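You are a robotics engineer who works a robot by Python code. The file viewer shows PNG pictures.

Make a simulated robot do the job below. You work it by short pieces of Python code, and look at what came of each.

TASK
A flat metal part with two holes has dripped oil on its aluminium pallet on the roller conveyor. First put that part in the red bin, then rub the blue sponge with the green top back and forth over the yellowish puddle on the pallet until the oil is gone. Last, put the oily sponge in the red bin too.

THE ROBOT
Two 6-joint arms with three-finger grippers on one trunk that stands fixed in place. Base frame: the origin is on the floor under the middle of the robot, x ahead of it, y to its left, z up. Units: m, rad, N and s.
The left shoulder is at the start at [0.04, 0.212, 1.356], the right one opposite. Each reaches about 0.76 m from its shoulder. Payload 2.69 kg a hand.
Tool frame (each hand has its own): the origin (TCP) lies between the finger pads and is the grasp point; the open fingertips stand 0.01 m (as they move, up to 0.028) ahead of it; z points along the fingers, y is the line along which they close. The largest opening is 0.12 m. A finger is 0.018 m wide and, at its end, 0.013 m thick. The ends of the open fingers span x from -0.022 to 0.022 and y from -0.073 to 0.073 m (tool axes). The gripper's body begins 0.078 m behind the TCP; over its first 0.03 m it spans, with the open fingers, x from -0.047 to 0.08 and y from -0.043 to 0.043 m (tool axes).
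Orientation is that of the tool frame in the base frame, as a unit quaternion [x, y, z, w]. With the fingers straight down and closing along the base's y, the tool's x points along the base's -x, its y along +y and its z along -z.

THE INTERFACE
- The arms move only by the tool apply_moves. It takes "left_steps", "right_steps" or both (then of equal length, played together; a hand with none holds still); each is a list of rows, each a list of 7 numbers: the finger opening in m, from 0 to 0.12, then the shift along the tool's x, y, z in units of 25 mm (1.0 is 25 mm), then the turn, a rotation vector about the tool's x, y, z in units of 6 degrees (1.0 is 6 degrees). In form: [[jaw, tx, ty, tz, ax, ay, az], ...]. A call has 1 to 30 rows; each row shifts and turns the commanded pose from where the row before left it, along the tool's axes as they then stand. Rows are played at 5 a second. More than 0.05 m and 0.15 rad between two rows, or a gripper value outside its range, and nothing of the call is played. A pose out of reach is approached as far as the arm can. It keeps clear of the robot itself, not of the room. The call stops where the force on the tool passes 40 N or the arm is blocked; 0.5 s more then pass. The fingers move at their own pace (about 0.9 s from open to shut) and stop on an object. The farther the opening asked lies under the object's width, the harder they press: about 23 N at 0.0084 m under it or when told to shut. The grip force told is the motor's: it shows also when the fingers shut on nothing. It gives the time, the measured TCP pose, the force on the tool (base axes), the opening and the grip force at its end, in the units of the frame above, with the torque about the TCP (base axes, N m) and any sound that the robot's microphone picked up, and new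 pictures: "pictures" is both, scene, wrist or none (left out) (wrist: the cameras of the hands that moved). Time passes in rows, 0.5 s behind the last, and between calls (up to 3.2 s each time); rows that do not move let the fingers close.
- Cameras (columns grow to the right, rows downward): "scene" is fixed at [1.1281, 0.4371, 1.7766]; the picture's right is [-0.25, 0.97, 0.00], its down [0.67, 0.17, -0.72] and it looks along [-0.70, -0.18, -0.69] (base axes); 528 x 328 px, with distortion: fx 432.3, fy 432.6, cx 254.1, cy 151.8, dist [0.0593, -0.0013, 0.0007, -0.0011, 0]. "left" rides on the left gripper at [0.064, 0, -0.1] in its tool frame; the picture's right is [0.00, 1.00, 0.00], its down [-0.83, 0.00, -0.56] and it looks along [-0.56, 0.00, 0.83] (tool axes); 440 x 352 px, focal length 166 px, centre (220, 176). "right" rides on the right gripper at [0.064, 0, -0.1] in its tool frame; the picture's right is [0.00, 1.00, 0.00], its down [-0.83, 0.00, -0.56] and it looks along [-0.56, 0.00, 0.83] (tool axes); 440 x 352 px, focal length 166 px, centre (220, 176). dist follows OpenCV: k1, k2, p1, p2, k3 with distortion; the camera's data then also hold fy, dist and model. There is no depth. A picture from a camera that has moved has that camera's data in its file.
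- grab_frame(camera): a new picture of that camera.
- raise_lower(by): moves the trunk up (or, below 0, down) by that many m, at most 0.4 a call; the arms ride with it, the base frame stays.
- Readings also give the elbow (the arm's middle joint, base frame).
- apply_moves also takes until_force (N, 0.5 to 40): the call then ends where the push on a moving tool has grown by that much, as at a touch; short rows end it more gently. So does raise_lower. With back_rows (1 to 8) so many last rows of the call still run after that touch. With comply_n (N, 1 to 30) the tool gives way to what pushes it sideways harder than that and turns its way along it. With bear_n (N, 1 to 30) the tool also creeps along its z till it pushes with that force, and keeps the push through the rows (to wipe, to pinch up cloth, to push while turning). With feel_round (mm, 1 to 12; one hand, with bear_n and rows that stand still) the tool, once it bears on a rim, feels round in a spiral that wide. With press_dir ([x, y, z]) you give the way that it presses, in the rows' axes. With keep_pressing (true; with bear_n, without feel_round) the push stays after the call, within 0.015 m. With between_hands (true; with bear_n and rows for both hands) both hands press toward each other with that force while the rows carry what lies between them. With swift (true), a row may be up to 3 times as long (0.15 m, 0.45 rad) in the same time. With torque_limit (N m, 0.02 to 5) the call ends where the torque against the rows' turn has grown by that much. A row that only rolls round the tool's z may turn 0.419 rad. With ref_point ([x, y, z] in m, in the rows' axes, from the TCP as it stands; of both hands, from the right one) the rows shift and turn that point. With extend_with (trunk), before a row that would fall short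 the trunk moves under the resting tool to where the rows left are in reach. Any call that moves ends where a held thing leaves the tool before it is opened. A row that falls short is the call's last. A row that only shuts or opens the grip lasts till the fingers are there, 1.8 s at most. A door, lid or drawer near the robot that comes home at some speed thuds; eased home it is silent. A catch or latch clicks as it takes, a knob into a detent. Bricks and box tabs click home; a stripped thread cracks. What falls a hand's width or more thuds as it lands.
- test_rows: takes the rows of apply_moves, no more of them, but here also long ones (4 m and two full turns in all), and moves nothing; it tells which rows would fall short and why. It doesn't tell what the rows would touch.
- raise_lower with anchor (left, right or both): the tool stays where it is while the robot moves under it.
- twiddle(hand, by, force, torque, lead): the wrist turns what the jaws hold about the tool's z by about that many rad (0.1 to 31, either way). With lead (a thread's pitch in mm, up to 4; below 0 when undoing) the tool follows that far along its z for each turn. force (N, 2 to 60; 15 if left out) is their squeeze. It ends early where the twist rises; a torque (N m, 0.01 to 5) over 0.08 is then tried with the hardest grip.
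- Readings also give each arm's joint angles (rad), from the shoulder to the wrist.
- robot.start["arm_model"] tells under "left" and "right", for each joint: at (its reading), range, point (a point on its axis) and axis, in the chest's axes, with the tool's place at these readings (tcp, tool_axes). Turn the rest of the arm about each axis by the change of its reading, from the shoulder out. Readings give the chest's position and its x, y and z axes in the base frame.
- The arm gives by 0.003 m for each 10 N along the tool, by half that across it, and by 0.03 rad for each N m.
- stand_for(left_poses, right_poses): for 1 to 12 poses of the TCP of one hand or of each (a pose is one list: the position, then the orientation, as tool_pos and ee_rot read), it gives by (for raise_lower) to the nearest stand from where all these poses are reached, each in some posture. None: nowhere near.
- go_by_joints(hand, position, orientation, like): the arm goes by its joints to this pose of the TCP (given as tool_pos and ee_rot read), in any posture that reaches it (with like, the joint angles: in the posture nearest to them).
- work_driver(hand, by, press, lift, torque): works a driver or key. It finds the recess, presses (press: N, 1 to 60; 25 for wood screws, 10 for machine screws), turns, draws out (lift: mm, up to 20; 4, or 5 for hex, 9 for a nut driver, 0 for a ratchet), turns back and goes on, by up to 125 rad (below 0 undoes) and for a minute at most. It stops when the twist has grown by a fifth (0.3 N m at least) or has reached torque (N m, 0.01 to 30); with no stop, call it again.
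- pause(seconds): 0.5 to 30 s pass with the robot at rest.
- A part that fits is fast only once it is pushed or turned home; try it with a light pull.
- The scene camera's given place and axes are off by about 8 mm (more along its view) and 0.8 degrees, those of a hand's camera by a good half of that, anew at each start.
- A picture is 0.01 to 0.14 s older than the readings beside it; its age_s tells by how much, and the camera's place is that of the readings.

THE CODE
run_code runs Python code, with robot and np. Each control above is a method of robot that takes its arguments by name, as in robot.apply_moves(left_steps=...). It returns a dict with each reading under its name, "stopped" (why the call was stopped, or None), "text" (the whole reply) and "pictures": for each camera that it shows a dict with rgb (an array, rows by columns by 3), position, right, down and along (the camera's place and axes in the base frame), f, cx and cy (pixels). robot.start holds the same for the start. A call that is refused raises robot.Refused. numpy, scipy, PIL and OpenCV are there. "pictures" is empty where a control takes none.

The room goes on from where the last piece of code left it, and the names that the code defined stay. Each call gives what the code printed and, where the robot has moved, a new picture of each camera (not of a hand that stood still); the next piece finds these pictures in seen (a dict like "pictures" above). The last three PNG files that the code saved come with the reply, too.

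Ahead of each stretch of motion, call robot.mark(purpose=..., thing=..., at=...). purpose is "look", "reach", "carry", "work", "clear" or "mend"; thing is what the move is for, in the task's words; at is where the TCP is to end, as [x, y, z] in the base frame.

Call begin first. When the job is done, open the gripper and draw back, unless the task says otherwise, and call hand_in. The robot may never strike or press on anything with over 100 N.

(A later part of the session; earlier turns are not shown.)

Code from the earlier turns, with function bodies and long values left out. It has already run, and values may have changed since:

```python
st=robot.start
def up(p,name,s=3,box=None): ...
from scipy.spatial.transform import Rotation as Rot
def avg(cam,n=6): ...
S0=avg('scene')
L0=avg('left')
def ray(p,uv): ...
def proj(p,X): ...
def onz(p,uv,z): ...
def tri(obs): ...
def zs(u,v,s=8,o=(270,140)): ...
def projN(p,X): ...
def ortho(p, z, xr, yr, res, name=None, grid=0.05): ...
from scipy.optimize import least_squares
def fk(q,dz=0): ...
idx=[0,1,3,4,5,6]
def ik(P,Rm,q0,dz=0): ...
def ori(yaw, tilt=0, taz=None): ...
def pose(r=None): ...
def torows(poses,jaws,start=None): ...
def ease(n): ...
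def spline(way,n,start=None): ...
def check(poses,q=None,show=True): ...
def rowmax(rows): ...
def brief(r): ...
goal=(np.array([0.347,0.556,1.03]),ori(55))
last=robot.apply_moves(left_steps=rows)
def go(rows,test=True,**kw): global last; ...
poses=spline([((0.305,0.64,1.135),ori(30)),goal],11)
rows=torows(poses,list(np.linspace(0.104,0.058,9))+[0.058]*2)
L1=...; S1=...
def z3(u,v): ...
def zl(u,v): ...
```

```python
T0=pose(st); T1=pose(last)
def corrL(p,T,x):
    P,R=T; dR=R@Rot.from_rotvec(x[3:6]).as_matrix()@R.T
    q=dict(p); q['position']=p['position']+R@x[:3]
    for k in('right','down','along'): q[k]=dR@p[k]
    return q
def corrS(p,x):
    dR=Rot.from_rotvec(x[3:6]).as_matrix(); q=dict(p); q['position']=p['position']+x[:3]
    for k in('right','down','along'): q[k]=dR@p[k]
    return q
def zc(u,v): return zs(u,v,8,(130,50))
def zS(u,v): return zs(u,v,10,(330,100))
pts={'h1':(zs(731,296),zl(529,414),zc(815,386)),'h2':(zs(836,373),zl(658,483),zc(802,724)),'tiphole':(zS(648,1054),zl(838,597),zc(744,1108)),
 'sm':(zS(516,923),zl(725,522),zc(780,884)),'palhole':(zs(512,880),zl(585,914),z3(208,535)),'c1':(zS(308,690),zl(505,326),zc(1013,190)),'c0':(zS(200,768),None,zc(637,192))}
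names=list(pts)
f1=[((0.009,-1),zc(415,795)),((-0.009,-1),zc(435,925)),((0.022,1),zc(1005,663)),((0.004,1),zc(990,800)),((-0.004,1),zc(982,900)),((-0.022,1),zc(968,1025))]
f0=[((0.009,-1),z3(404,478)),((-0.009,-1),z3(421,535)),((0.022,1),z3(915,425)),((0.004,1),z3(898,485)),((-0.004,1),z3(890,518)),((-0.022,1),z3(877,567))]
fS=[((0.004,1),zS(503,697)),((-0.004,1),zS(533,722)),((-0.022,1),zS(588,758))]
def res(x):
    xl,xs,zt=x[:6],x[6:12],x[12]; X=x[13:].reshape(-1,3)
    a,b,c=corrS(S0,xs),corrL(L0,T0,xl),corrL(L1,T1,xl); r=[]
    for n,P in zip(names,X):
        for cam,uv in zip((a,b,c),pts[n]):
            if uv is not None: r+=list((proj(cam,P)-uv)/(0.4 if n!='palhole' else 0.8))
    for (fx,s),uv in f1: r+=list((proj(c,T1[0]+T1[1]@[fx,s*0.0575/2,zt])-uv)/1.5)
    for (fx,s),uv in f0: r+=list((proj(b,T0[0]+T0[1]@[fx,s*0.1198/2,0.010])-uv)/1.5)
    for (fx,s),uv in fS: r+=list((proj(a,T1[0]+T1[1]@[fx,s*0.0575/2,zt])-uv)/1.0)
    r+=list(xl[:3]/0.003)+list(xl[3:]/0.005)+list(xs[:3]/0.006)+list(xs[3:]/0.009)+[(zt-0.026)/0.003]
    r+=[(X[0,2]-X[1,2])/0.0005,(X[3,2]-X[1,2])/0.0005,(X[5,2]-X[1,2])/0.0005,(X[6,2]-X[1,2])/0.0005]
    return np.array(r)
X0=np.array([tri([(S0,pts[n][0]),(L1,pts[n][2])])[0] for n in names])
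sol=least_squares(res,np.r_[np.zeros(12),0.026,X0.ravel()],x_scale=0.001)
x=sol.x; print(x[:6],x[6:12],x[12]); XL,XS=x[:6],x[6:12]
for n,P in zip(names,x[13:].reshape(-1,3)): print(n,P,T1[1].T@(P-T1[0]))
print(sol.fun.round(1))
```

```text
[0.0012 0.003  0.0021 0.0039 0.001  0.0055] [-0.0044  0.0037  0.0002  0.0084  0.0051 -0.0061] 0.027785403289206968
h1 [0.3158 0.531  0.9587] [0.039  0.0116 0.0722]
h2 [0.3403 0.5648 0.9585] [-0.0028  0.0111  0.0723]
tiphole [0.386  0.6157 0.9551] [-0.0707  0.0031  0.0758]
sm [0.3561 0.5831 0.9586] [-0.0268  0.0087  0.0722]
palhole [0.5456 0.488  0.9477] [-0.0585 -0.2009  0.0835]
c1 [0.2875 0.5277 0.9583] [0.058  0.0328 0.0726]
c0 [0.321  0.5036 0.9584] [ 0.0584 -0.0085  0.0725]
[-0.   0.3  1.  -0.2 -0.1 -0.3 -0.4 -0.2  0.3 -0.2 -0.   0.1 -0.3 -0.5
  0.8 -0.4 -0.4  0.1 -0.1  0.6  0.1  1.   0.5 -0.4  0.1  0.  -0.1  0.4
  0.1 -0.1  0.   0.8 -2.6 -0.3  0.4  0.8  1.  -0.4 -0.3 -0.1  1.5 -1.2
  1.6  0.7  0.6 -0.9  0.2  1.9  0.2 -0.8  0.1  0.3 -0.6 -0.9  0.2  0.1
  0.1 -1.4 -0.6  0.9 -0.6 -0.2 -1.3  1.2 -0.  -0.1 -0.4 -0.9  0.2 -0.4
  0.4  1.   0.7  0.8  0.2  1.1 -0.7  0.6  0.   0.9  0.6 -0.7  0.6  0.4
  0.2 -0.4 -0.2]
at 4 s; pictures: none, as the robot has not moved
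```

```python
G=T1[0]+T1[1]@[0.005,0.0112,0]; G[2]=0.992; print(G)
poses=spline([(np.r_[G[:2]+0.1*(T1[0][:2]-G[:2]),1.008],ori(54.3)),(G,ori(54.2))],4)
rows=torows(poses,0.0575)
robot.mark(purpose="reach",thing="flat metal part with two holes",at=[float(G[0]),float(G[1]),0.978])
if go(rows):
    T2=pose(); L2=corrL(avg('left'),T2,XL); up(L2,'a.png',8,(140,60,300,220))
    for n,P in zip(names,x[13:].reshape(-1,3)): print(n,(proj(L2,P)+.5-[140,60])*8)
```

```text
[0.3357 0.5587 0.992 ]
stopped None
clock 4.9
left_tool_pos [0.3348, 0.5587, 0.9916]
left_ee_rot [-0.458, 0.889, -0.001, 0.001]
left_force [-0.9, -1.4, -0.5]
left_torque [0.02, 0.03, 0.0]
left_gripper_width 0.0575
left_gripper_force 0.0
left_joint angles [0.312, 0.986, 0.0, 1.154, 0.92, -1.637, 0.604]
left_elbow [0.1168, 0.455, 1.2124]
chest position [0.0001, 0.0001, 1.3587]
  > left joints allow a turn about the tool's z of: [3.491, -2.269]
h1 [630.726  447.8057]
h2 [634.4834 831.7427]
tiphole [ 588.4186 1235.0846]
sm [ 618.9208 1003.5118]
palhole [-824.6815 1148.0142]
c1 [870.659  216.9834]
c0 [395.8492 219.6725]
at 5 s; pictures: scene, left, a.png
```

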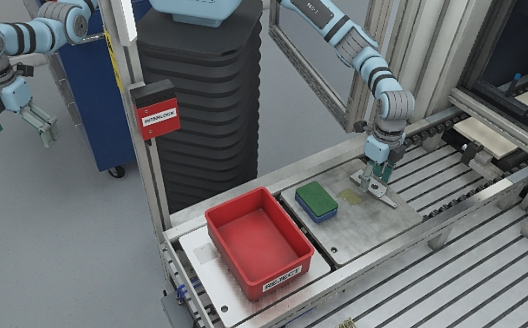

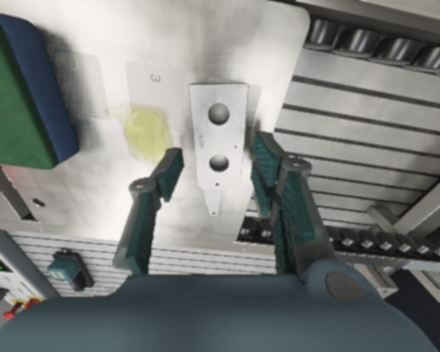

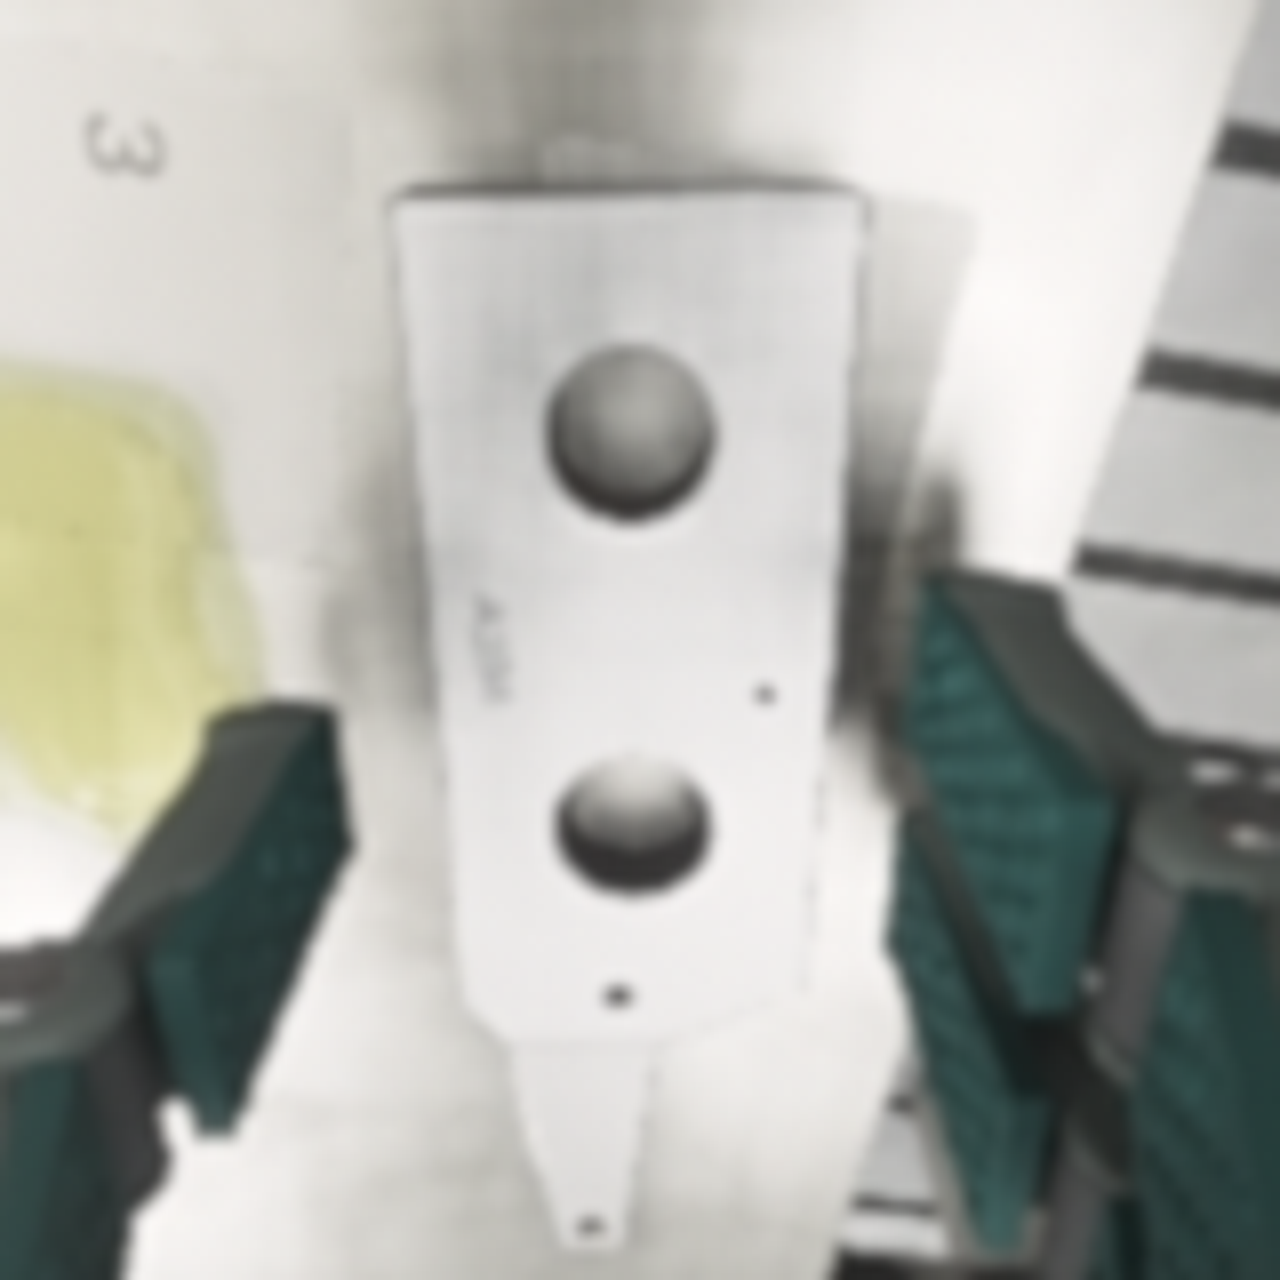

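```python
rows=[[0.0575,0,0,0.12,0,0,0]]*3+[[0.0575,0,0,0.08,0,0,0]]*6+[[0.0575,0,0,-0.08,0,0,0]]
go(rows,until_force=3,back_rows=1)
```

```text
stopped None
clock 7.4
left_tool_pos [0.3347, 0.5589, 0.9793]
left_ee_rot [-0.458, 0.889, -0.001, 0.002]
left_force [-0.2, 0.2, -0.8]
left_torque [-0.03, 0.0, 0.0]
left_gripper_width 0.0575
left_gripper_force 0.0
left_joint angles [0.314, 0.96, 0.0, 1.122, 0.894, -1.609, 0.585]
left_elbow [0.1167, 0.4542, 1.2066]
chest position [-0.0002, 0.0002, 1.3587]
  > left joints allow a turn about the tool's z of: [3.491, -2.269]
  > a touch in row 8; it went on from row 10
at 7 s; pictures: scene, left
```

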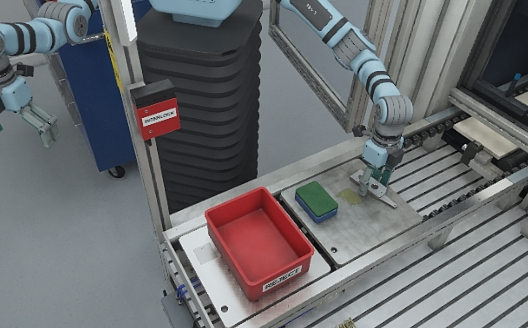

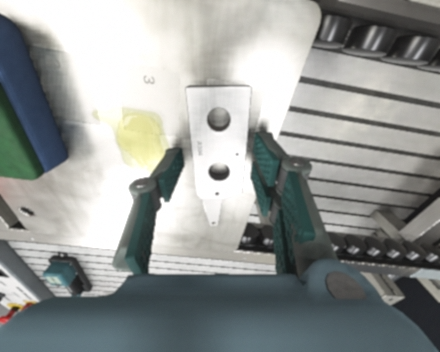

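```python
robot.mark(purpose="reach",thing="flat metal part with two holes",at=[0.335,0.559,0.979])
go([[0.029,0,0,0,0,0,0]],test=False)
L3=corrL(avg('left'),pose(),XL); up(L3,'a.png',8,(140,70,300,230))
SC=corrS(S0,XS); L0c=corrL(L0,T0,XL); L1c=corrL(L1,T1,XL)
print(tri([(SC,z3(941,752)),(L0c,z3(408,742))]),tri([(SC,z3(615,640)),(L0c,z3(157,718))]))
up(S0,'b.png',8,(190,175,330,315))
```

```text
stopped None
clock 8.0
left_tool_pos [0.3346, 0.5587, 0.9789]
left_ee_rot [-0.458, 0.889, -0.001, 0.001]
left_force [-0.2, -0.4, 0.2]
left_torque [-0.01, 0.04, -0.04]
left_gripper_width 0.042
left_gripper_force 22.8
left_joint angles [0.318, 0.96, 0.0, 1.119, 0.894, -1.611, 0.583]
left_elbow [0.1194, 0.4527, 1.207]
chest position [-0.0001, 0.0001, 1.3588]
  > left joints allow a turn about the tool's z of: [3.491, -2.269]
(array([0.6104, 0.4442, 1.0231]), [0.00047441026448479765, 0.0004744102644847161]) (array([0.5727, 0.1989, 1.0194]), [0.000745351688856448, 0.0007453516888563374])
at 8 s; pictures: scene, left, a.png, b.png
```

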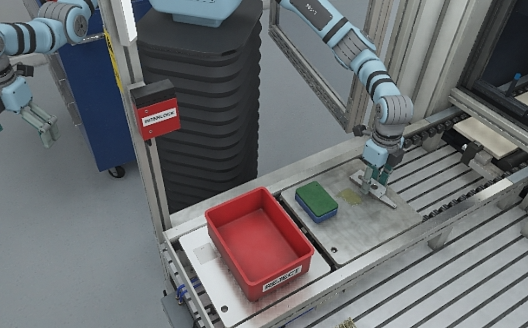

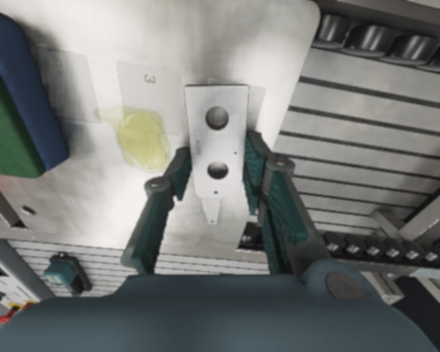

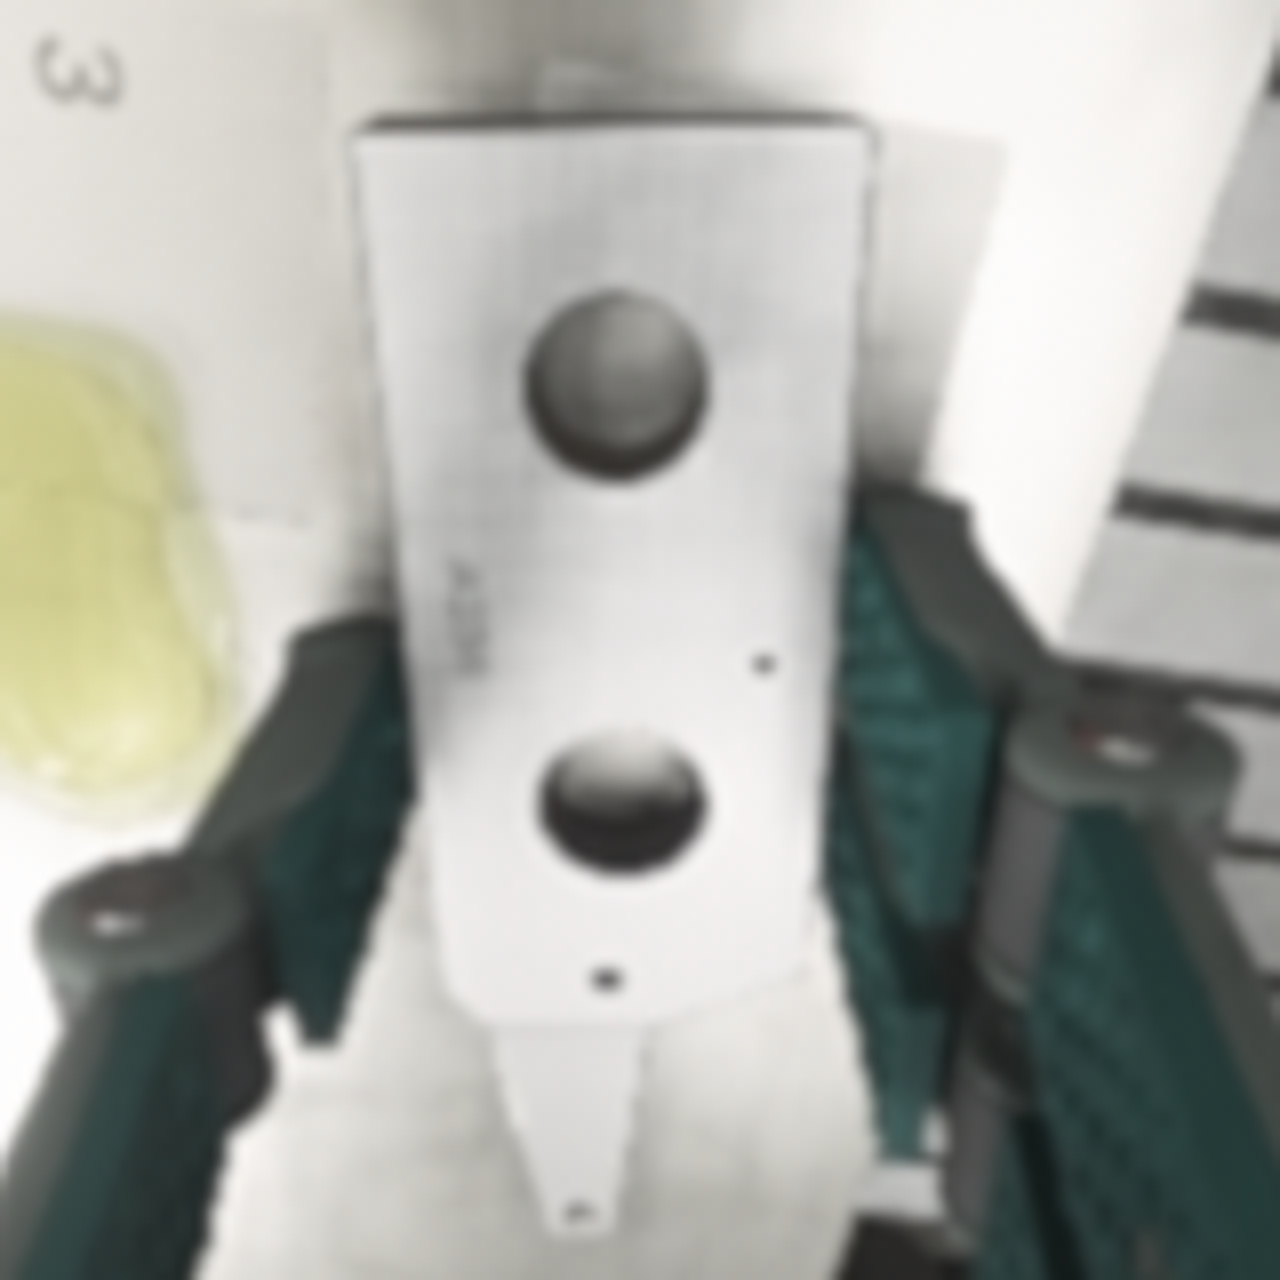

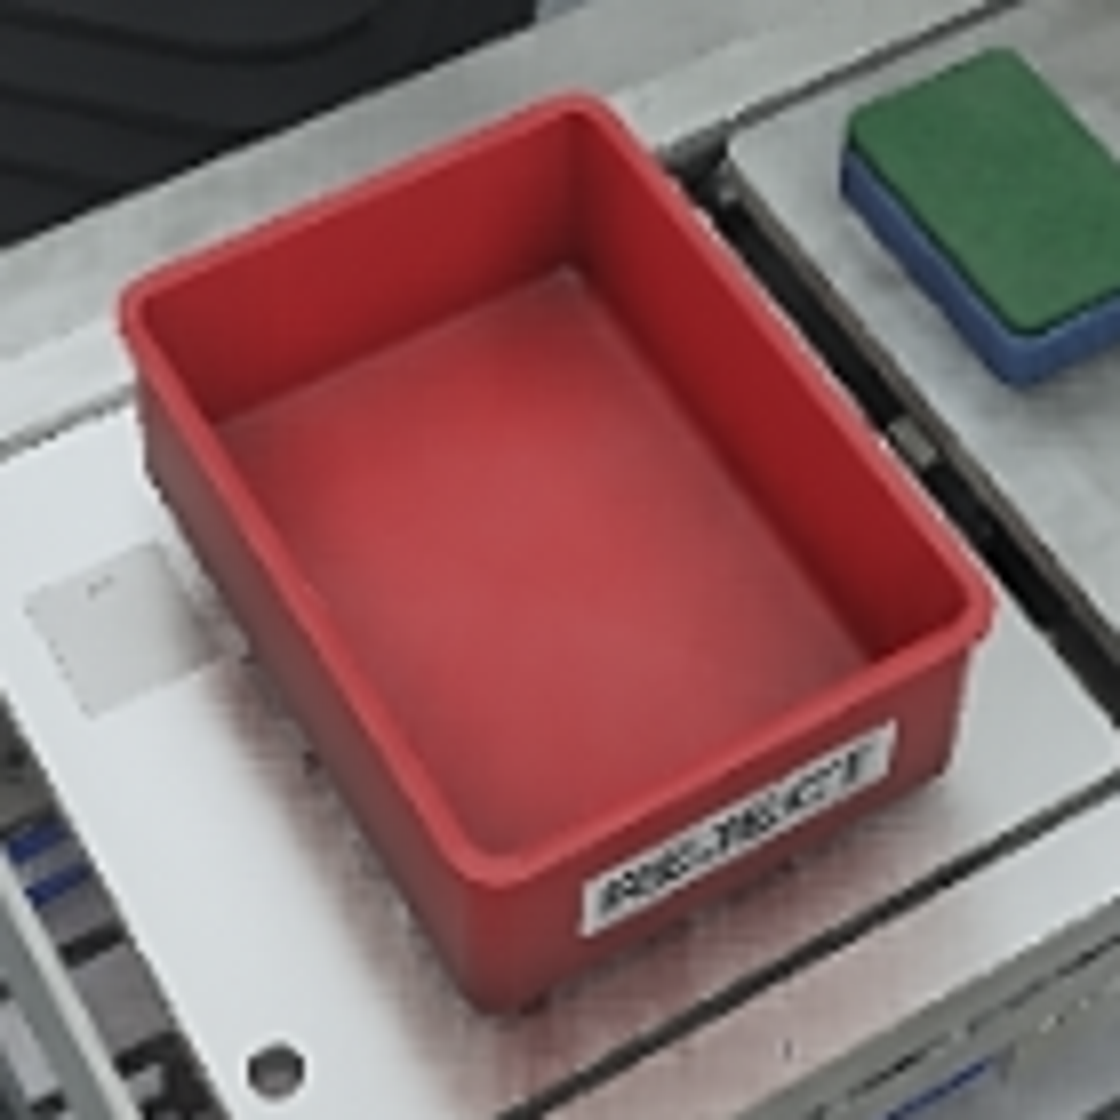

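```python
def zb(u,v): return zs(u,v,8,(190,175))
zr=1.022
C=np.array([onz(SC,zb(*uv),zr) for uv in [(580,112),(140,310),(485,855),(968,610)]]); print(C)
BC=C.mean(0); ul=(C[2]-C[1]+C[3]-C[0])/2; us=(C[0]-C[1]+C[3]-C[2])/2
print(BC,np.linalg.norm(ul),np.linalg.norm(us),np.degrees(np.arctan2(ul[1],ul[0])),np.degrees(np.arctan2(us[1],us[0])))
print('floor corner',[onz(SC,zb(568,270),z) for z in (0.945,0.953,0.96)])
print('outer bottom',onz(SC,zb(497,1015),0.95),onz(SC,zb(497,885),zr))
ul/=np.linalg.norm(ul); us/=np.linalg.norm(us)
for off in (0,-0.02):
  for tilt,taz in [(5,45),(10,45),(15,45),(8,10),(12,10),(10,25),(12,25),(15,25)]:
    P=BC+off*ul; P[2]=0.99
    q,e=ik(P,ori(45,tilt,taz),[1,0.14,0,0.6,0,-1.35,0.67]); print(off,tilt,taz,P,q[idx].round(2),round(e,4))
```

```text
[[0.474  0.3049 1.022 ]
 [0.5738 0.2047 1.022 ]
 [0.7084 0.3368 1.022 ]
 [0.6121 0.4387 1.022 ]]
[0.5921 0.3213 1.022 ] 0.19045106360031222 0.14077403310215833 44.257374645946186 134.12275107648796
floor corner [array([0.4708, 0.3021, 0.945 ]), array([0.4771, 0.3035, 0.953 ]), array([0.4826, 0.3047, 0.96  ])]
outer bottom [0.7106 0.3407 0.95  ] [0.7152 0.3415 1.022 ]
0 5 45 [0.5921 0.3213 0.99  ] [ 1.2   0.17  0.21  0.01 -1.26  0.63] 0.0219
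0 10 45 [0.5921 0.3213 0.99  ] [ 1.19  0.15  0.21 -0.05 -1.22  0.66] 0.0121
0 15 45 [0.5921 0.3213 0.99  ] [ 1.18  0.13  0.21 -0.12 -1.18  0.71] 0.0028
0 8 10 [0.5921 0.3213 0.99  ] [ 1.19  0.19  0.21  0.07 -1.22  0.6 ] 0.0123
0 12 10 [0.5921 0.3213 0.99  ] [ 1.18  0.19  0.21  0.07 -1.18  0.6 ] 0.0026
0 10 25 [0.5921 0.3213 0.99  ] [ 1.19  0.17  0.21  0.02 -1.21  0.63] 0.0083
0 12 25 [0.5921 0.3213 0.99  ] [ 1.18  0.17  0.21  0.   -1.19  0.64] 0.0036
0 15 25 [0.5921 0.3213 0.99  ] [ 1.06  0.16  0.47  0.   -1.29  0.65] 0.0
-0.02 5 45 [0.5777 0.3073 0.99  ] [ 1.2   0.15  0.21  0.   -1.3   0.65] 0.0109
-0.02 10 45 [0.5777 0.3073 0.99  ] [ 1.19  0.13  0.21 -0.06 -1.26  0.69] 0.0011
-0.02 15 45 [0.5777 0.3073 0.99  ] [ 0.99  0.11  0.62 -0.11 -1.42  0.71] 0.0
-0.02 8 10 [0.5777 0.3073 0.99  ] [ 1.19  0.17  0.21  0.06 -1.26  0.62] 0.001
-0.02 12 10 [0.5777 0.3073 0.99  ] [ 0.98  0.17  0.64  0.09 -1.42  0.65] 0.0
-0.02 10 25 [0.5777 0.3073 0.99  ] [ 1.07  0.15  0.46  0.02 -1.37  0.66] 0.0
-0.02 12 25 [0.5777 0.3073 0.99  ] [ 1.    0.15  0.61  0.02 -1.42  0.67] 0.0
-0.02 15 25 [0.5777 0.3073 0.99  ] [ 0.92  0.14  0.76  0.   -1.44  0.68] 0.0
at 8 s; pictures: none, as the robot has not moved
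```

```python
p,R=pose()
B=BC-0.02*ul
way=[(p+[0.004,0.0,0.03],ori(54)),((0.385,0.535,1.06),ori(51,4,45)),((0.465,0.455,1.092),ori(47,11,45)),((0.545,0.345,1.092),ori(44.3,15,44.3)),((B[0]-0.002,B[1]+0.002,1.055),ori(44.3,15,44.3)),((B[0],B[1],1.012),ori(44.3,15,44.3))]
poses=spline(way,20); check(poses); rows=torows(poses,0.029); print(rowmax(rows))
def lat(P,Rm):
    out=[]
    for c in [(0.053,0.021,0.029),(0.053,-0.021,0.029),(-0.08,0,0.027),(0.022,0.04,0.028),(0,-0.04,0.028)]:
        X=P+Rm@np.array(c); out.append(((X-BC)@ul,(X-BC)@us,X[2]))
    return np.round(out,3).tolist()
for P,Rm in poses[8:]: print(lat(P,Rm))
print(robot.test_rows(left_steps=rows)['text'])
```

```text
[0.335 0.559 0.989] [ 0.32  0.98  1.14  0.91 -1.63  0.6 ] err 0.0000 elbow [0.117 0.456 1.212] door 0.080
[0.337 0.559 1.003] [ 0.33  0.99  1.17  0.92 -1.67  0.61] err 0.0000 elbow [0.119 0.459 1.217] door 0.081
[0.342 0.558 1.017] [ 0.36  1.    1.18  0.92 -1.71  0.61] err 0.0000 elbow [0.122 0.46  1.221] door 0.084
[0.353 0.553 1.034] [ 0.41  0.99  1.21  0.89 -1.76  0.62] err 0.0000 elbow [0.13  0.458 1.223] door 0.093
[0.371 0.544 1.05 ] [ 0.48  0.95  1.25  0.83 -1.81  0.62] err 0.0000 elbow [0.143 0.452 1.222] door 0.106
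[0.389 0.532 1.063] [ 0.55  0.9   1.27  0.75 -1.85  0.62] err 0.0000 elbow [0.158 0.443 1.219] door 0.123
[0.409 0.516 1.074] [ 0.61  0.84  1.3   0.67 -1.9   0.62] err 0.0000 elbow [0.175 0.432 1.215] door 0.141
[0.429 0.495 1.084] [ 0.67  0.76  1.33  0.58 -1.94  0.63] err 0.0000 elbow [0.193 0.416 1.21 ] door 0.163
[0.45  0.472 1.09 ] [ 0.72  0.67  1.35  0.47 -1.97  0.62] err 0.0000 elbow [0.212 0.396 1.205] door 0.188
[0.471 0.448 1.092] [ 0.76  0.58  1.34  0.36 -1.97  0.61] err 0.0000 elbow [0.229 0.373 1.2  ] door 0.213
[0.49  0.423 1.092] [ 0.8   0.48  1.33  0.25 -1.97  0.6 ] err 0.0000 elbow [0.245 0.349 1.198] door 0.239
[0.508 0.396 1.092] [ 0.83  0.39  1.3   0.15 -1.95  0.59] err 0.0000 elbow [0.259 0.325 1.197] door 0.264
[0.526 0.371 1.092] [ 0.87  0.31  1.25  0.07 -1.93  0.59] err 0.0000 elbow [0.272 0.302 1.2  ] door 0.287
[0.541 0.35  1.092] [ 0.91  0.24  1.18 -0.   -1.89  0.6 ] err 0.0000 elbow [0.282 0.282 1.207] door 0.307
[0.557 0.331 1.086] [ 0.96  0.18  1.08 -0.05 -1.83  0.62] err 0.0000 elbow [0.292 0.266 1.216] door 0.324
[0.571 0.315 1.07 ] [ 0.99  0.14  0.94 -0.09 -1.73  0.64] err 0.0000 elbow [0.298 0.253 1.223] door 0.337
[0.576 0.309 1.053] [ 1.    0.12  0.86 -0.1  -1.66  0.66] err 0.0000 elbow [0.299 0.248 1.224] door 0.341
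[0.577 0.308 1.037] [ 0.99  0.11  0.81 -0.1  -1.6   0.67] err 0.0000 elbow [0.298 0.247 1.222] door 0.341
[0.578 0.307 1.023] [ 0.98  0.11  0.76 -0.1  -1.55  0.68] err 0.0000 elbow [0.298 0.246 1.221] door 0.342
[0.578 0.307 1.012] [ 0.98  0.11  0.72 -0.1  -1.5   0.68] err 0.0000 elbow [0.297 0.246 1.22 ] door 0.342
(np.float64(0.03235565403148281), np.float64(0.03890253220237441))
[[-0.045, 0.225, 1.052], [-0.042, 0.183, 1.053], [0.087, 0.212, 1.078], [-0.015, 0.245, 1.059], [0.011, 0.167, 1.063]]
[[-0.045, 0.194, 1.053], [-0.044, 0.152, 1.053], [0.085, 0.179, 1.081], [-0.016, 0.215, 1.06], [0.009, 0.136, 1.065]]
[[-0.048, 0.163, 1.052], [-0.047, 0.121, 1.052], [0.082, 0.146, 1.083], [-0.019, 0.183, 1.06], [0.005, 0.104, 1.065]]
[[-0.053, 0.132, 1.051], [-0.052, 0.09, 1.051], [0.076, 0.113, 1.085], [-0.023, 0.151, 1.059], [-0.0, 0.072, 1.065]]
[[-0.057, 0.103, 1.051], [-0.057, 0.061, 1.051], [0.071, 0.083, 1.086], [-0.027, 0.122, 1.059], [-0.006, 0.042, 1.065]]
[[-0.06, 0.077, 1.05], [-0.06, 0.035, 1.05], [0.068, 0.056, 1.087], [-0.031, 0.096, 1.059], [-0.009, 0.016, 1.065]]
[[-0.062, 0.052, 1.045], [-0.062, 0.01, 1.045], [0.066, 0.032, 1.081], [-0.033, 0.071, 1.054], [-0.011, -0.009, 1.059]]
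[[-0.063, 0.031, 1.028], [-0.063, -0.011, 1.028], [0.065, 0.011, 1.064], [-0.034, 0.05, 1.037], [-0.012, -0.03, 1.042]]
[[-0.064, 0.023, 1.011], [-0.064, -0.019, 1.011], [0.064, 0.003, 1.048], [-0.034, 0.042, 1.02], [-0.013, -0.037, 1.026]]
[[-0.064, 0.022, 0.996], [-0.064, -0.02, 0.996], [0.064, 0.001, 1.032], [-0.034, 0.041, 1.005], [-0.013, -0.039, 1.01]]
[[-0.064, 0.021, 0.981], [-0.064, -0.021, 0.981], [0.064, 0.0, 1.018], [-0.034, 0.04, 0.99], [-0.013, -0.04, 0.996]]
[[-0.064, 0.021, 0.97], [-0.064, -0.021, 0.97], [0.064, 0.0, 1.007], [-0.034, 0.04, 0.979], [-0.013, -0.04, 0.985]]
every row is in reach
at 8 s; pictures: scene
```

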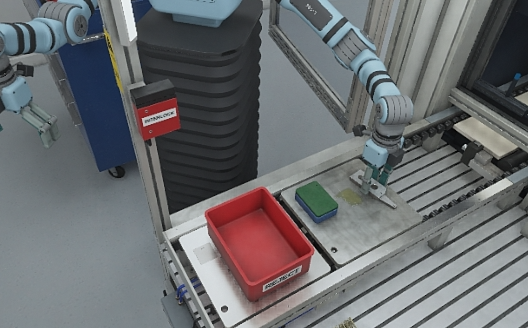

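```python
robot.mark(purpose="carry",thing="flat metal part with two holes",at=[float(B[0]),float(B[1]),0.997])
if go(rows,test=False):
    L4=corrL(avg('left'),pose(),XL); S4=corrS(avg('scene'),XS); up(L4,'a.png',3); up(S4,'b.png',5,(170,110,430,320))
```

```text
stopped None
clock 12.6
left_tool_pos [0.5778, 0.3061, 1.012]
left_ee_rot [-0.374, 0.918, 0.051, 0.12]
left_force [-0.6, 1.2, -1.2]
left_torque [0.0, -0.02, 0.0]
left_gripper_width 0.042
left_gripper_force 22.7
left_joint angles [0.984, 0.11, 0.0, 0.717, -0.106, -1.503, 0.684]
left_elbow [0.3005, 0.2435, 1.2185]
chest position [0.0001, 0.0, 1.3588]
  > left joints allow a turn about the tool's z of: [3.665, -2.269]
at 13 s; pictures: scene, left, a.png, b.png
```

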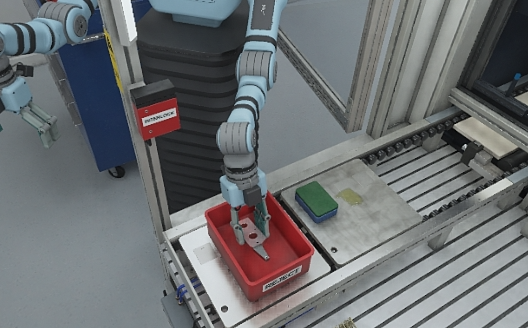

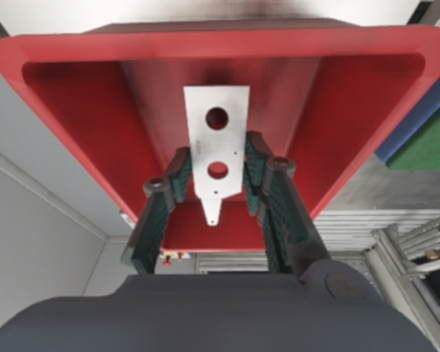

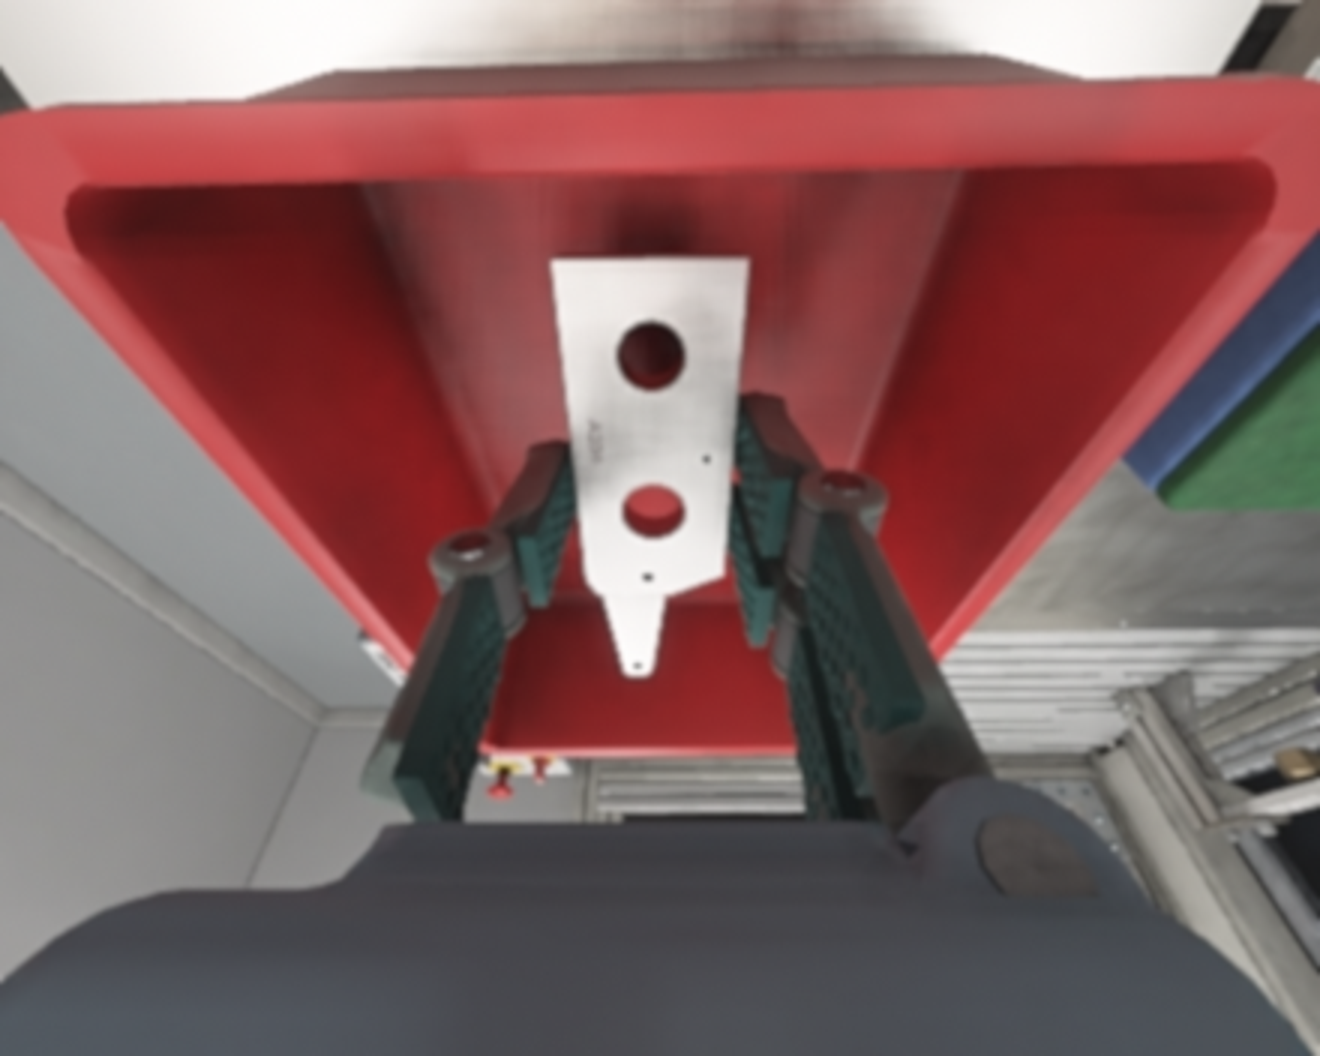

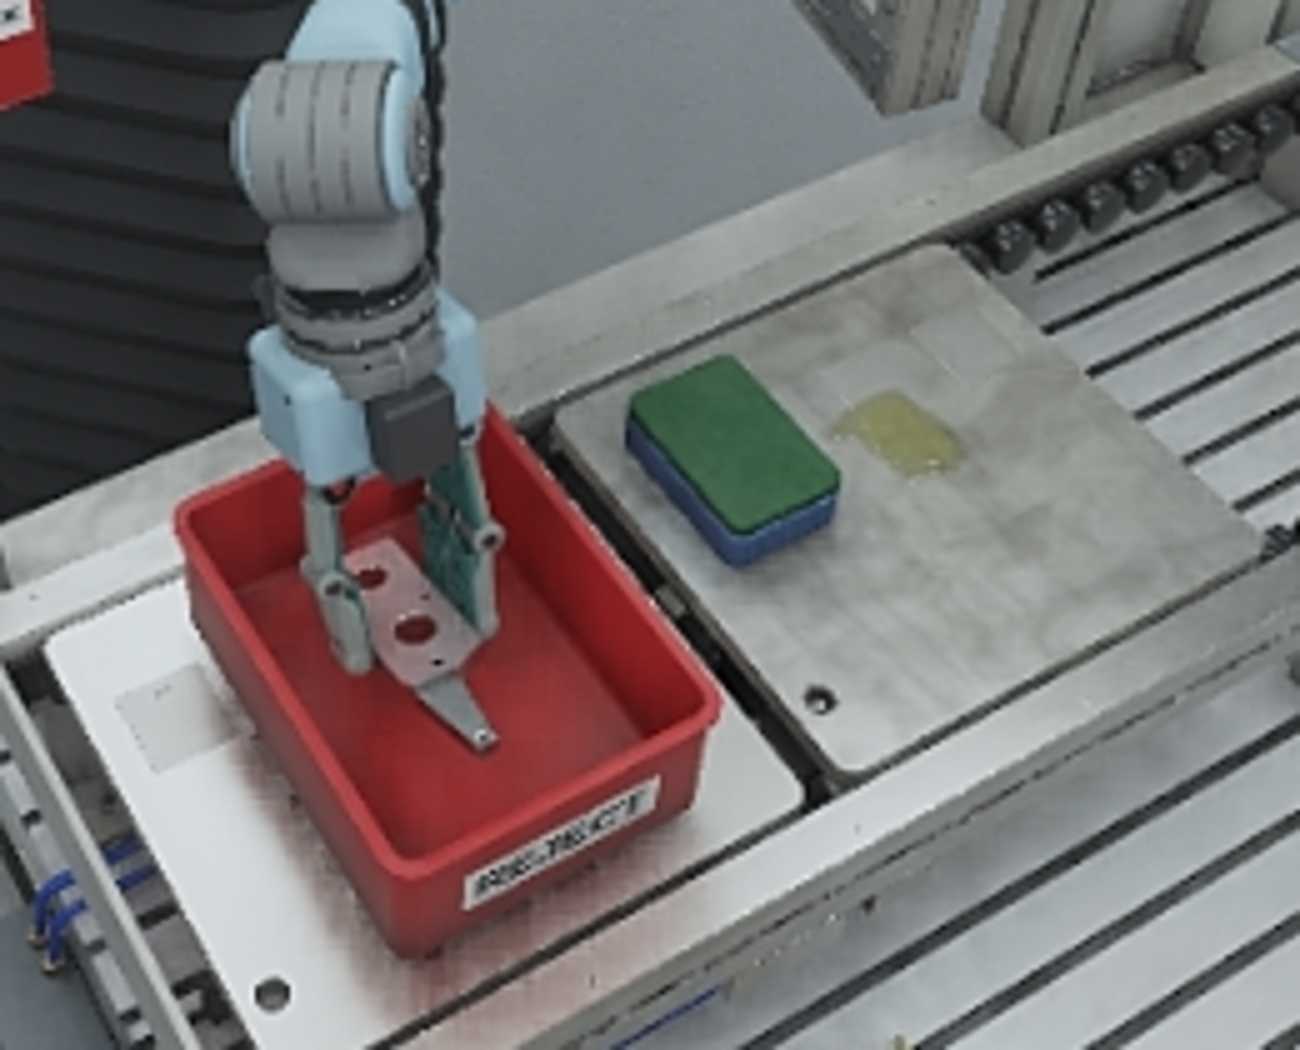

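```python
p,R=pose()
poses=[(p+[0,0,-0.004*k],ori(44.3,15-0.4*k,44.3)) for k in range(1,7)]
go(torows(poses,0.029),until_force=2.5)
def sd(u,v): return zs(u,v)
print('sponge top corners')
for z in (0.975,0.98,0.985):
    print(z,[onz(SC,sd(*uv),z) for uv in [(357,322),(205,400),(382,618),(548,528)]])
print(tri([(SC,sd(543,528)),(L1c,z3(288,425))]))
ortho(SC,0.98,(0.34,0.54),(0.34,0.56),0.00025,'a.png',0.02)
ortho(L1c,0.98,(0.34,0.54),(0.34,0.56),0.00025,'b.png',0.02)
ortho(L3,0.95,(0.30,0.48),(0.42,0.62),0.00025,'c.png',0.02)
```

```text
stopped stopped in row 6 (left hand): the force on the tool changed by as much as was asked; the commanded pose now lies on the row's line, as far along as the tool got
clock 14.2
left_tool_pos [0.5778, 0.3063, 0.9955]
left_ee_rot [-0.37, 0.921, 0.043, 0.11]
left_force [-0.6, -0.3, -0.7]
left_torque [0.02, 0.02, -0.05]
left_gripper_width 0.042
left_gripper_force 23.3
left_joint angles [1.009, 0.117, 0.0, 0.607, -0.082, -1.433, 0.677]
left_elbow [0.3013, 0.2447, 1.2279]
chest position [0.0003, 0.0002, 1.3587]
  > left joints allow a turn about the tool's z of: [3.665, -2.269]
  > stopped in row 6 (left hand): the force on the tool changed by as much as was asked; the commanded pose now lies on the row's line, as far along as the tool got
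sponge top corners
0.975 [array([0.3723, 0.4165, 0.975 ]), array([0.4163, 0.376 , 0.975 ]), array([0.4857, 0.4401, 0.975 ]), array([0.4401, 0.4831, 0.975 ])]
0.98 [array([0.377 , 0.4167, 0.98  ]), array([0.4207, 0.3764, 0.98  ]), array([0.4896, 0.4401, 0.98  ]), array([0.4444, 0.4829, 0.98  ])]
0.985 [array([0.3817, 0.4168, 0.985 ]), array([0.4251, 0.3768, 0.985 ]), array([0.4936, 0.4401, 0.985 ]), array([0.4487, 0.4826, 0.985 ])]
(array([0.4428, 0.4826, 0.9775]), [0.0010850208765262326, 0.0010850208765262471])
at 14 s; pictures: scene, left, a.png, b.png, c.png
```

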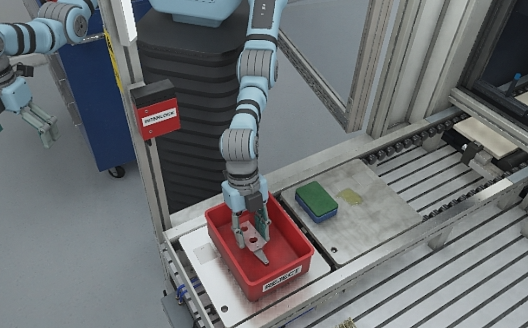

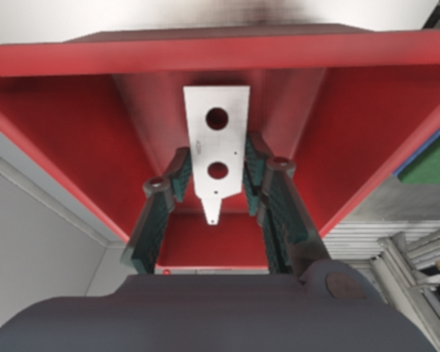

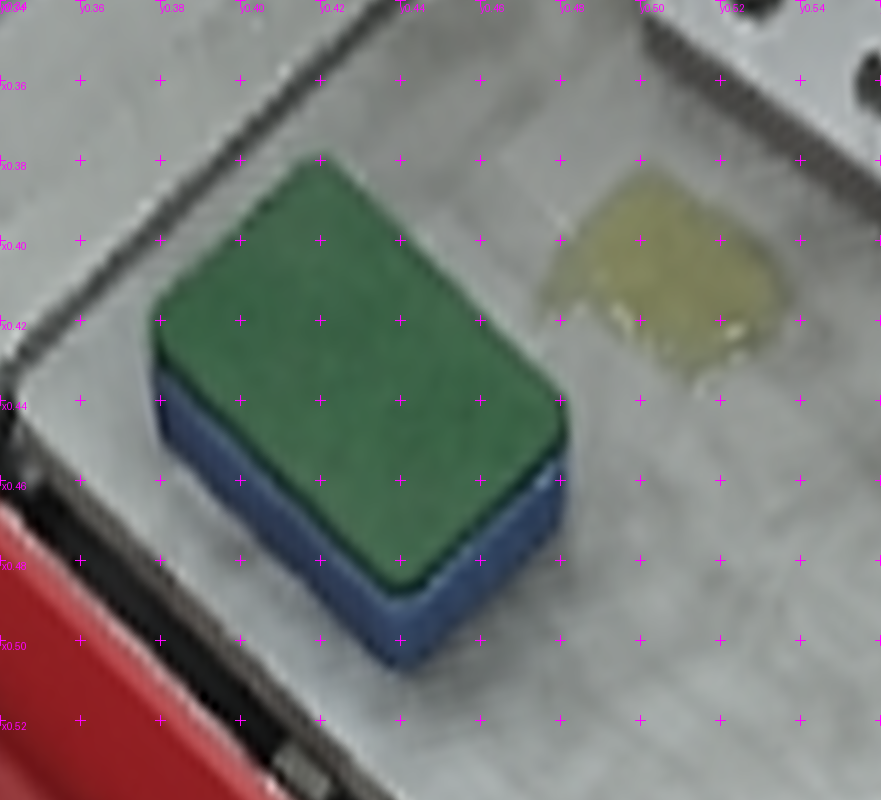

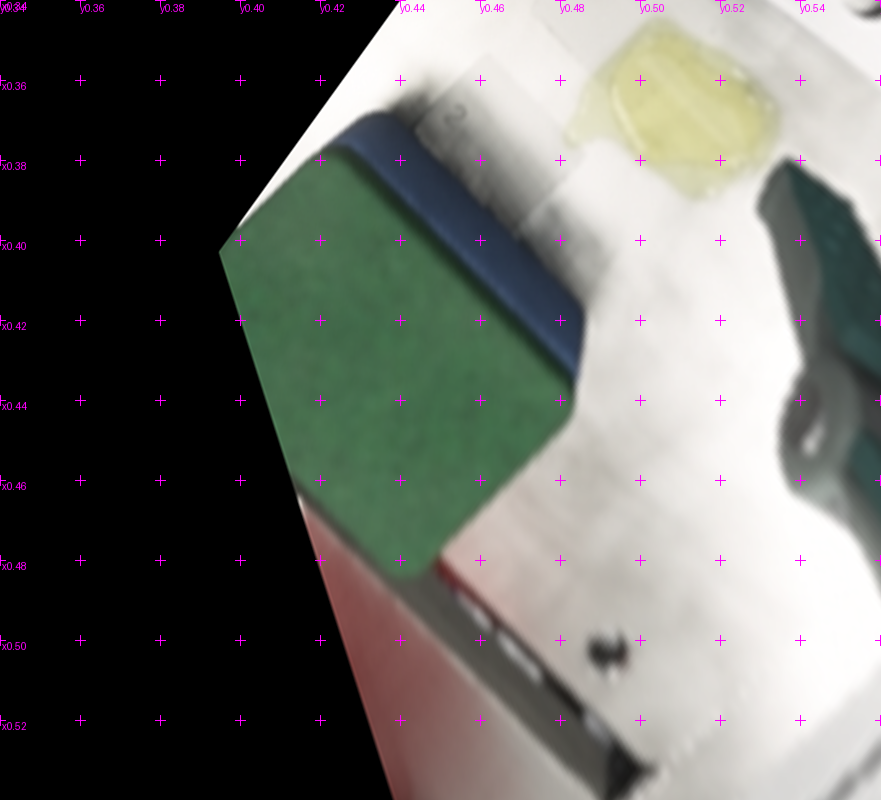

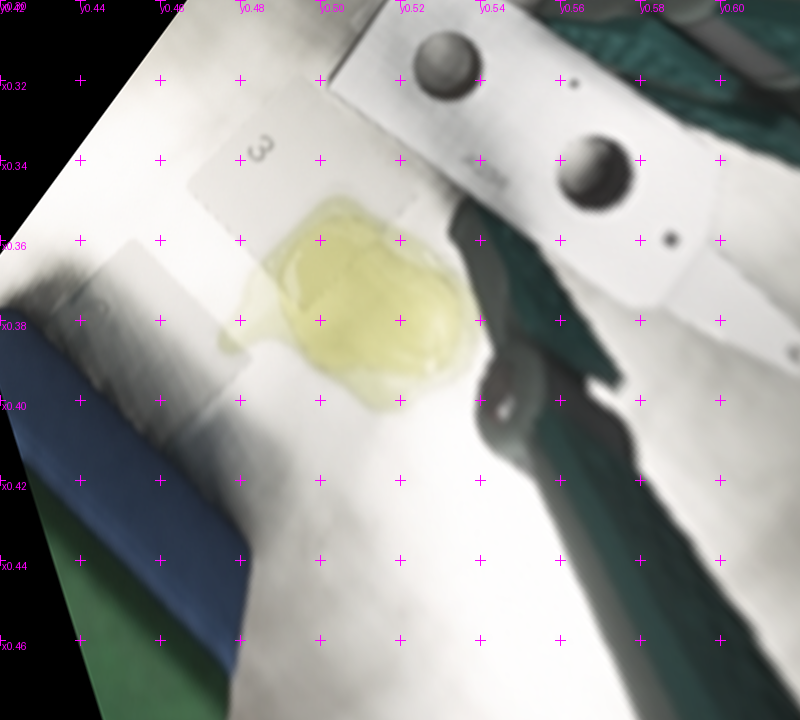

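```python
robot.mark(purpose="clear",thing="flat metal part with two holes",at=[0.572,0.312,1.07])
go([[0.06,0,0,0,0,0,0]],test=False)
p,R=pose()
SP=np.array([0.430,0.431])
way=[(p+[-0.001,0,0.04],ori(44.3,13.5,44.3)),((0.563,0.32,1.07),ori(44.3,13,44.3)),((0.505,0.37,1.082),ori(44.3,11,44.3)),((0.445,0.42,1.055),ori(44,4,44)),((SP[0],SP[1],1.022),ori(44))]
poses=spline(way,14); check(poses)
jaws=[0.06]*6+list(np.linspace(0.065,0.085,5))+[0.085]*3
rows=torows(poses,jaws); print(rowmax(rows))
for (P,Rm),j in zip(poses,jaws):
    print([np.round([(P+Rm@c-BC)@us,(P+Rm@c)[2]],3).tolist() for c in (np.array([0.022,j/2+0.013,0.028]),np.array([0.009,-j/2-0.013,0.028]))])
print(robot.test_rows(left_steps=rows)['text'])
```

```text
stopped None
clock 14.8
left_tool_pos [0.5774, 0.305, 0.9954]
left_ee_rot [-0.371, 0.922, 0.043, 0.104]
left_force [0.8, 0.5, 0.3]
left_torque [-0.04, 0.0, -0.04]
left_gripper_width 0.0597
left_gripper_force 0.1
left_joint angles [1.025, 0.117, 0.0, 0.574, -0.082, -1.424, 0.675]
left_elbow [0.305, 0.2457, 1.2328]
chest position [-0.0001, -0.0001, 1.3588]
  > left joints allow a turn about the tool's z of: [3.665, -2.269]
[0.577 0.305 1.005] [ 1.02  0.11  0.62 -0.09 -1.47  0.68] err 0.0000 elbow [0.302 0.246 1.23 ] door 0.345
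[0.577 0.305 1.019] [ 1.01  0.11  0.7  -0.09 -1.53  0.68] err 0.0000 elbow [0.301 0.247 1.227] door 0.344
[0.576 0.305 1.036] [ 1.01  0.12  0.77 -0.09 -1.6   0.67] err 0.0000 elbow [0.301 0.247 1.227] door 0.344
[0.571 0.311 1.058] [ 1.    0.13  0.87 -0.07 -1.7   0.65] err 0.0000 elbow [0.3   0.252 1.226] door 0.339
[0.56  0.323 1.072] [ 0.98  0.17  0.98 -0.04 -1.78  0.63] err 0.0000 elbow [0.295 0.262 1.221] door 0.329
[0.542 0.339 1.078] [ 0.92  0.22  1.11  0.01 -1.87  0.61] err 0.0000 elbow [0.285 0.277 1.209] door 0.312
[0.52  0.358 1.081] [ 0.86  0.29  1.24  0.08 -1.95  0.61] err 0.0000 elbow [0.271 0.297 1.197] door 0.289
[0.499 0.375 1.082] [ 0.81  0.36  1.33  0.17 -2.    0.61] err 0.0000 elbow [0.257 0.317 1.19 ] door 0.266
[0.478 0.393 1.076] [ 0.75  0.45  1.37  0.28 -2.01  0.62] err 0.0040 elbow [0.241 0.34  1.185] door 0.240
[0.46  0.408 1.067] [ 0.7   0.52  1.38  0.39 -2.01  0.63] err 0.0041 elbow [0.225 0.358 1.182] door 0.217
[0.446 0.419 1.056] [ 0.67  0.56  1.37  0.45 -2.01  0.63] err 0.0017 elbow [0.216 0.369 1.182] door 0.203
[0.438 0.425 1.045] [ 0.65  0.58  1.35  0.48 -1.99  0.62] err 0.0000 elbow [0.21  0.374 1.181] door 0.196
[0.433 0.429 1.032] [ 0.63  0.59  1.31  0.5  -1.96  0.61] err 0.0000 elbow [0.206 0.377 1.179] door 0.191
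[0.43  0.431 1.022] [ 0.62  0.59  1.27  0.51 -1.94  0.59] err 0.0000 elbow [0.204 0.377 1.178] door 0.190
(np.float64(0.029717138600863415), np.float64(0.04034762624380074))
[[0.042, 0.973], [-0.044, 0.976]]
[[0.042, 0.987], [-0.044, 0.99]]
[[0.042, 1.004], [-0.044, 1.007]]
[[0.05, 1.025], [-0.036, 1.028]]
[[0.066, 1.039], [-0.02, 1.042]]
[[0.09, 1.045], [0.004, 1.048]]
[[0.122, 1.049], [0.031, 1.052]]
[[0.152, 1.05], [0.056, 1.052]]
[[0.182, 1.045], [0.081, 1.047]]
[[0.208, 1.036], [0.102, 1.038]]
[[0.227, 1.027], [0.116, 1.028]]
[[0.237, 1.016], [0.126, 1.016]]
[[0.244, 1.003], [0.133, 1.003]]
[[0.247, 0.994], [0.136, 0.994]]
left hand would fall short: row 9 (row 9: joint 5 at its end (1 is at the shoulder); short by 0.018 m and 0.017 rad; another posture of the arm reaches the last pose; with extend_with the robot looks for a place from which the rows are in reach)
at 15 s; pictures: scene, left
```

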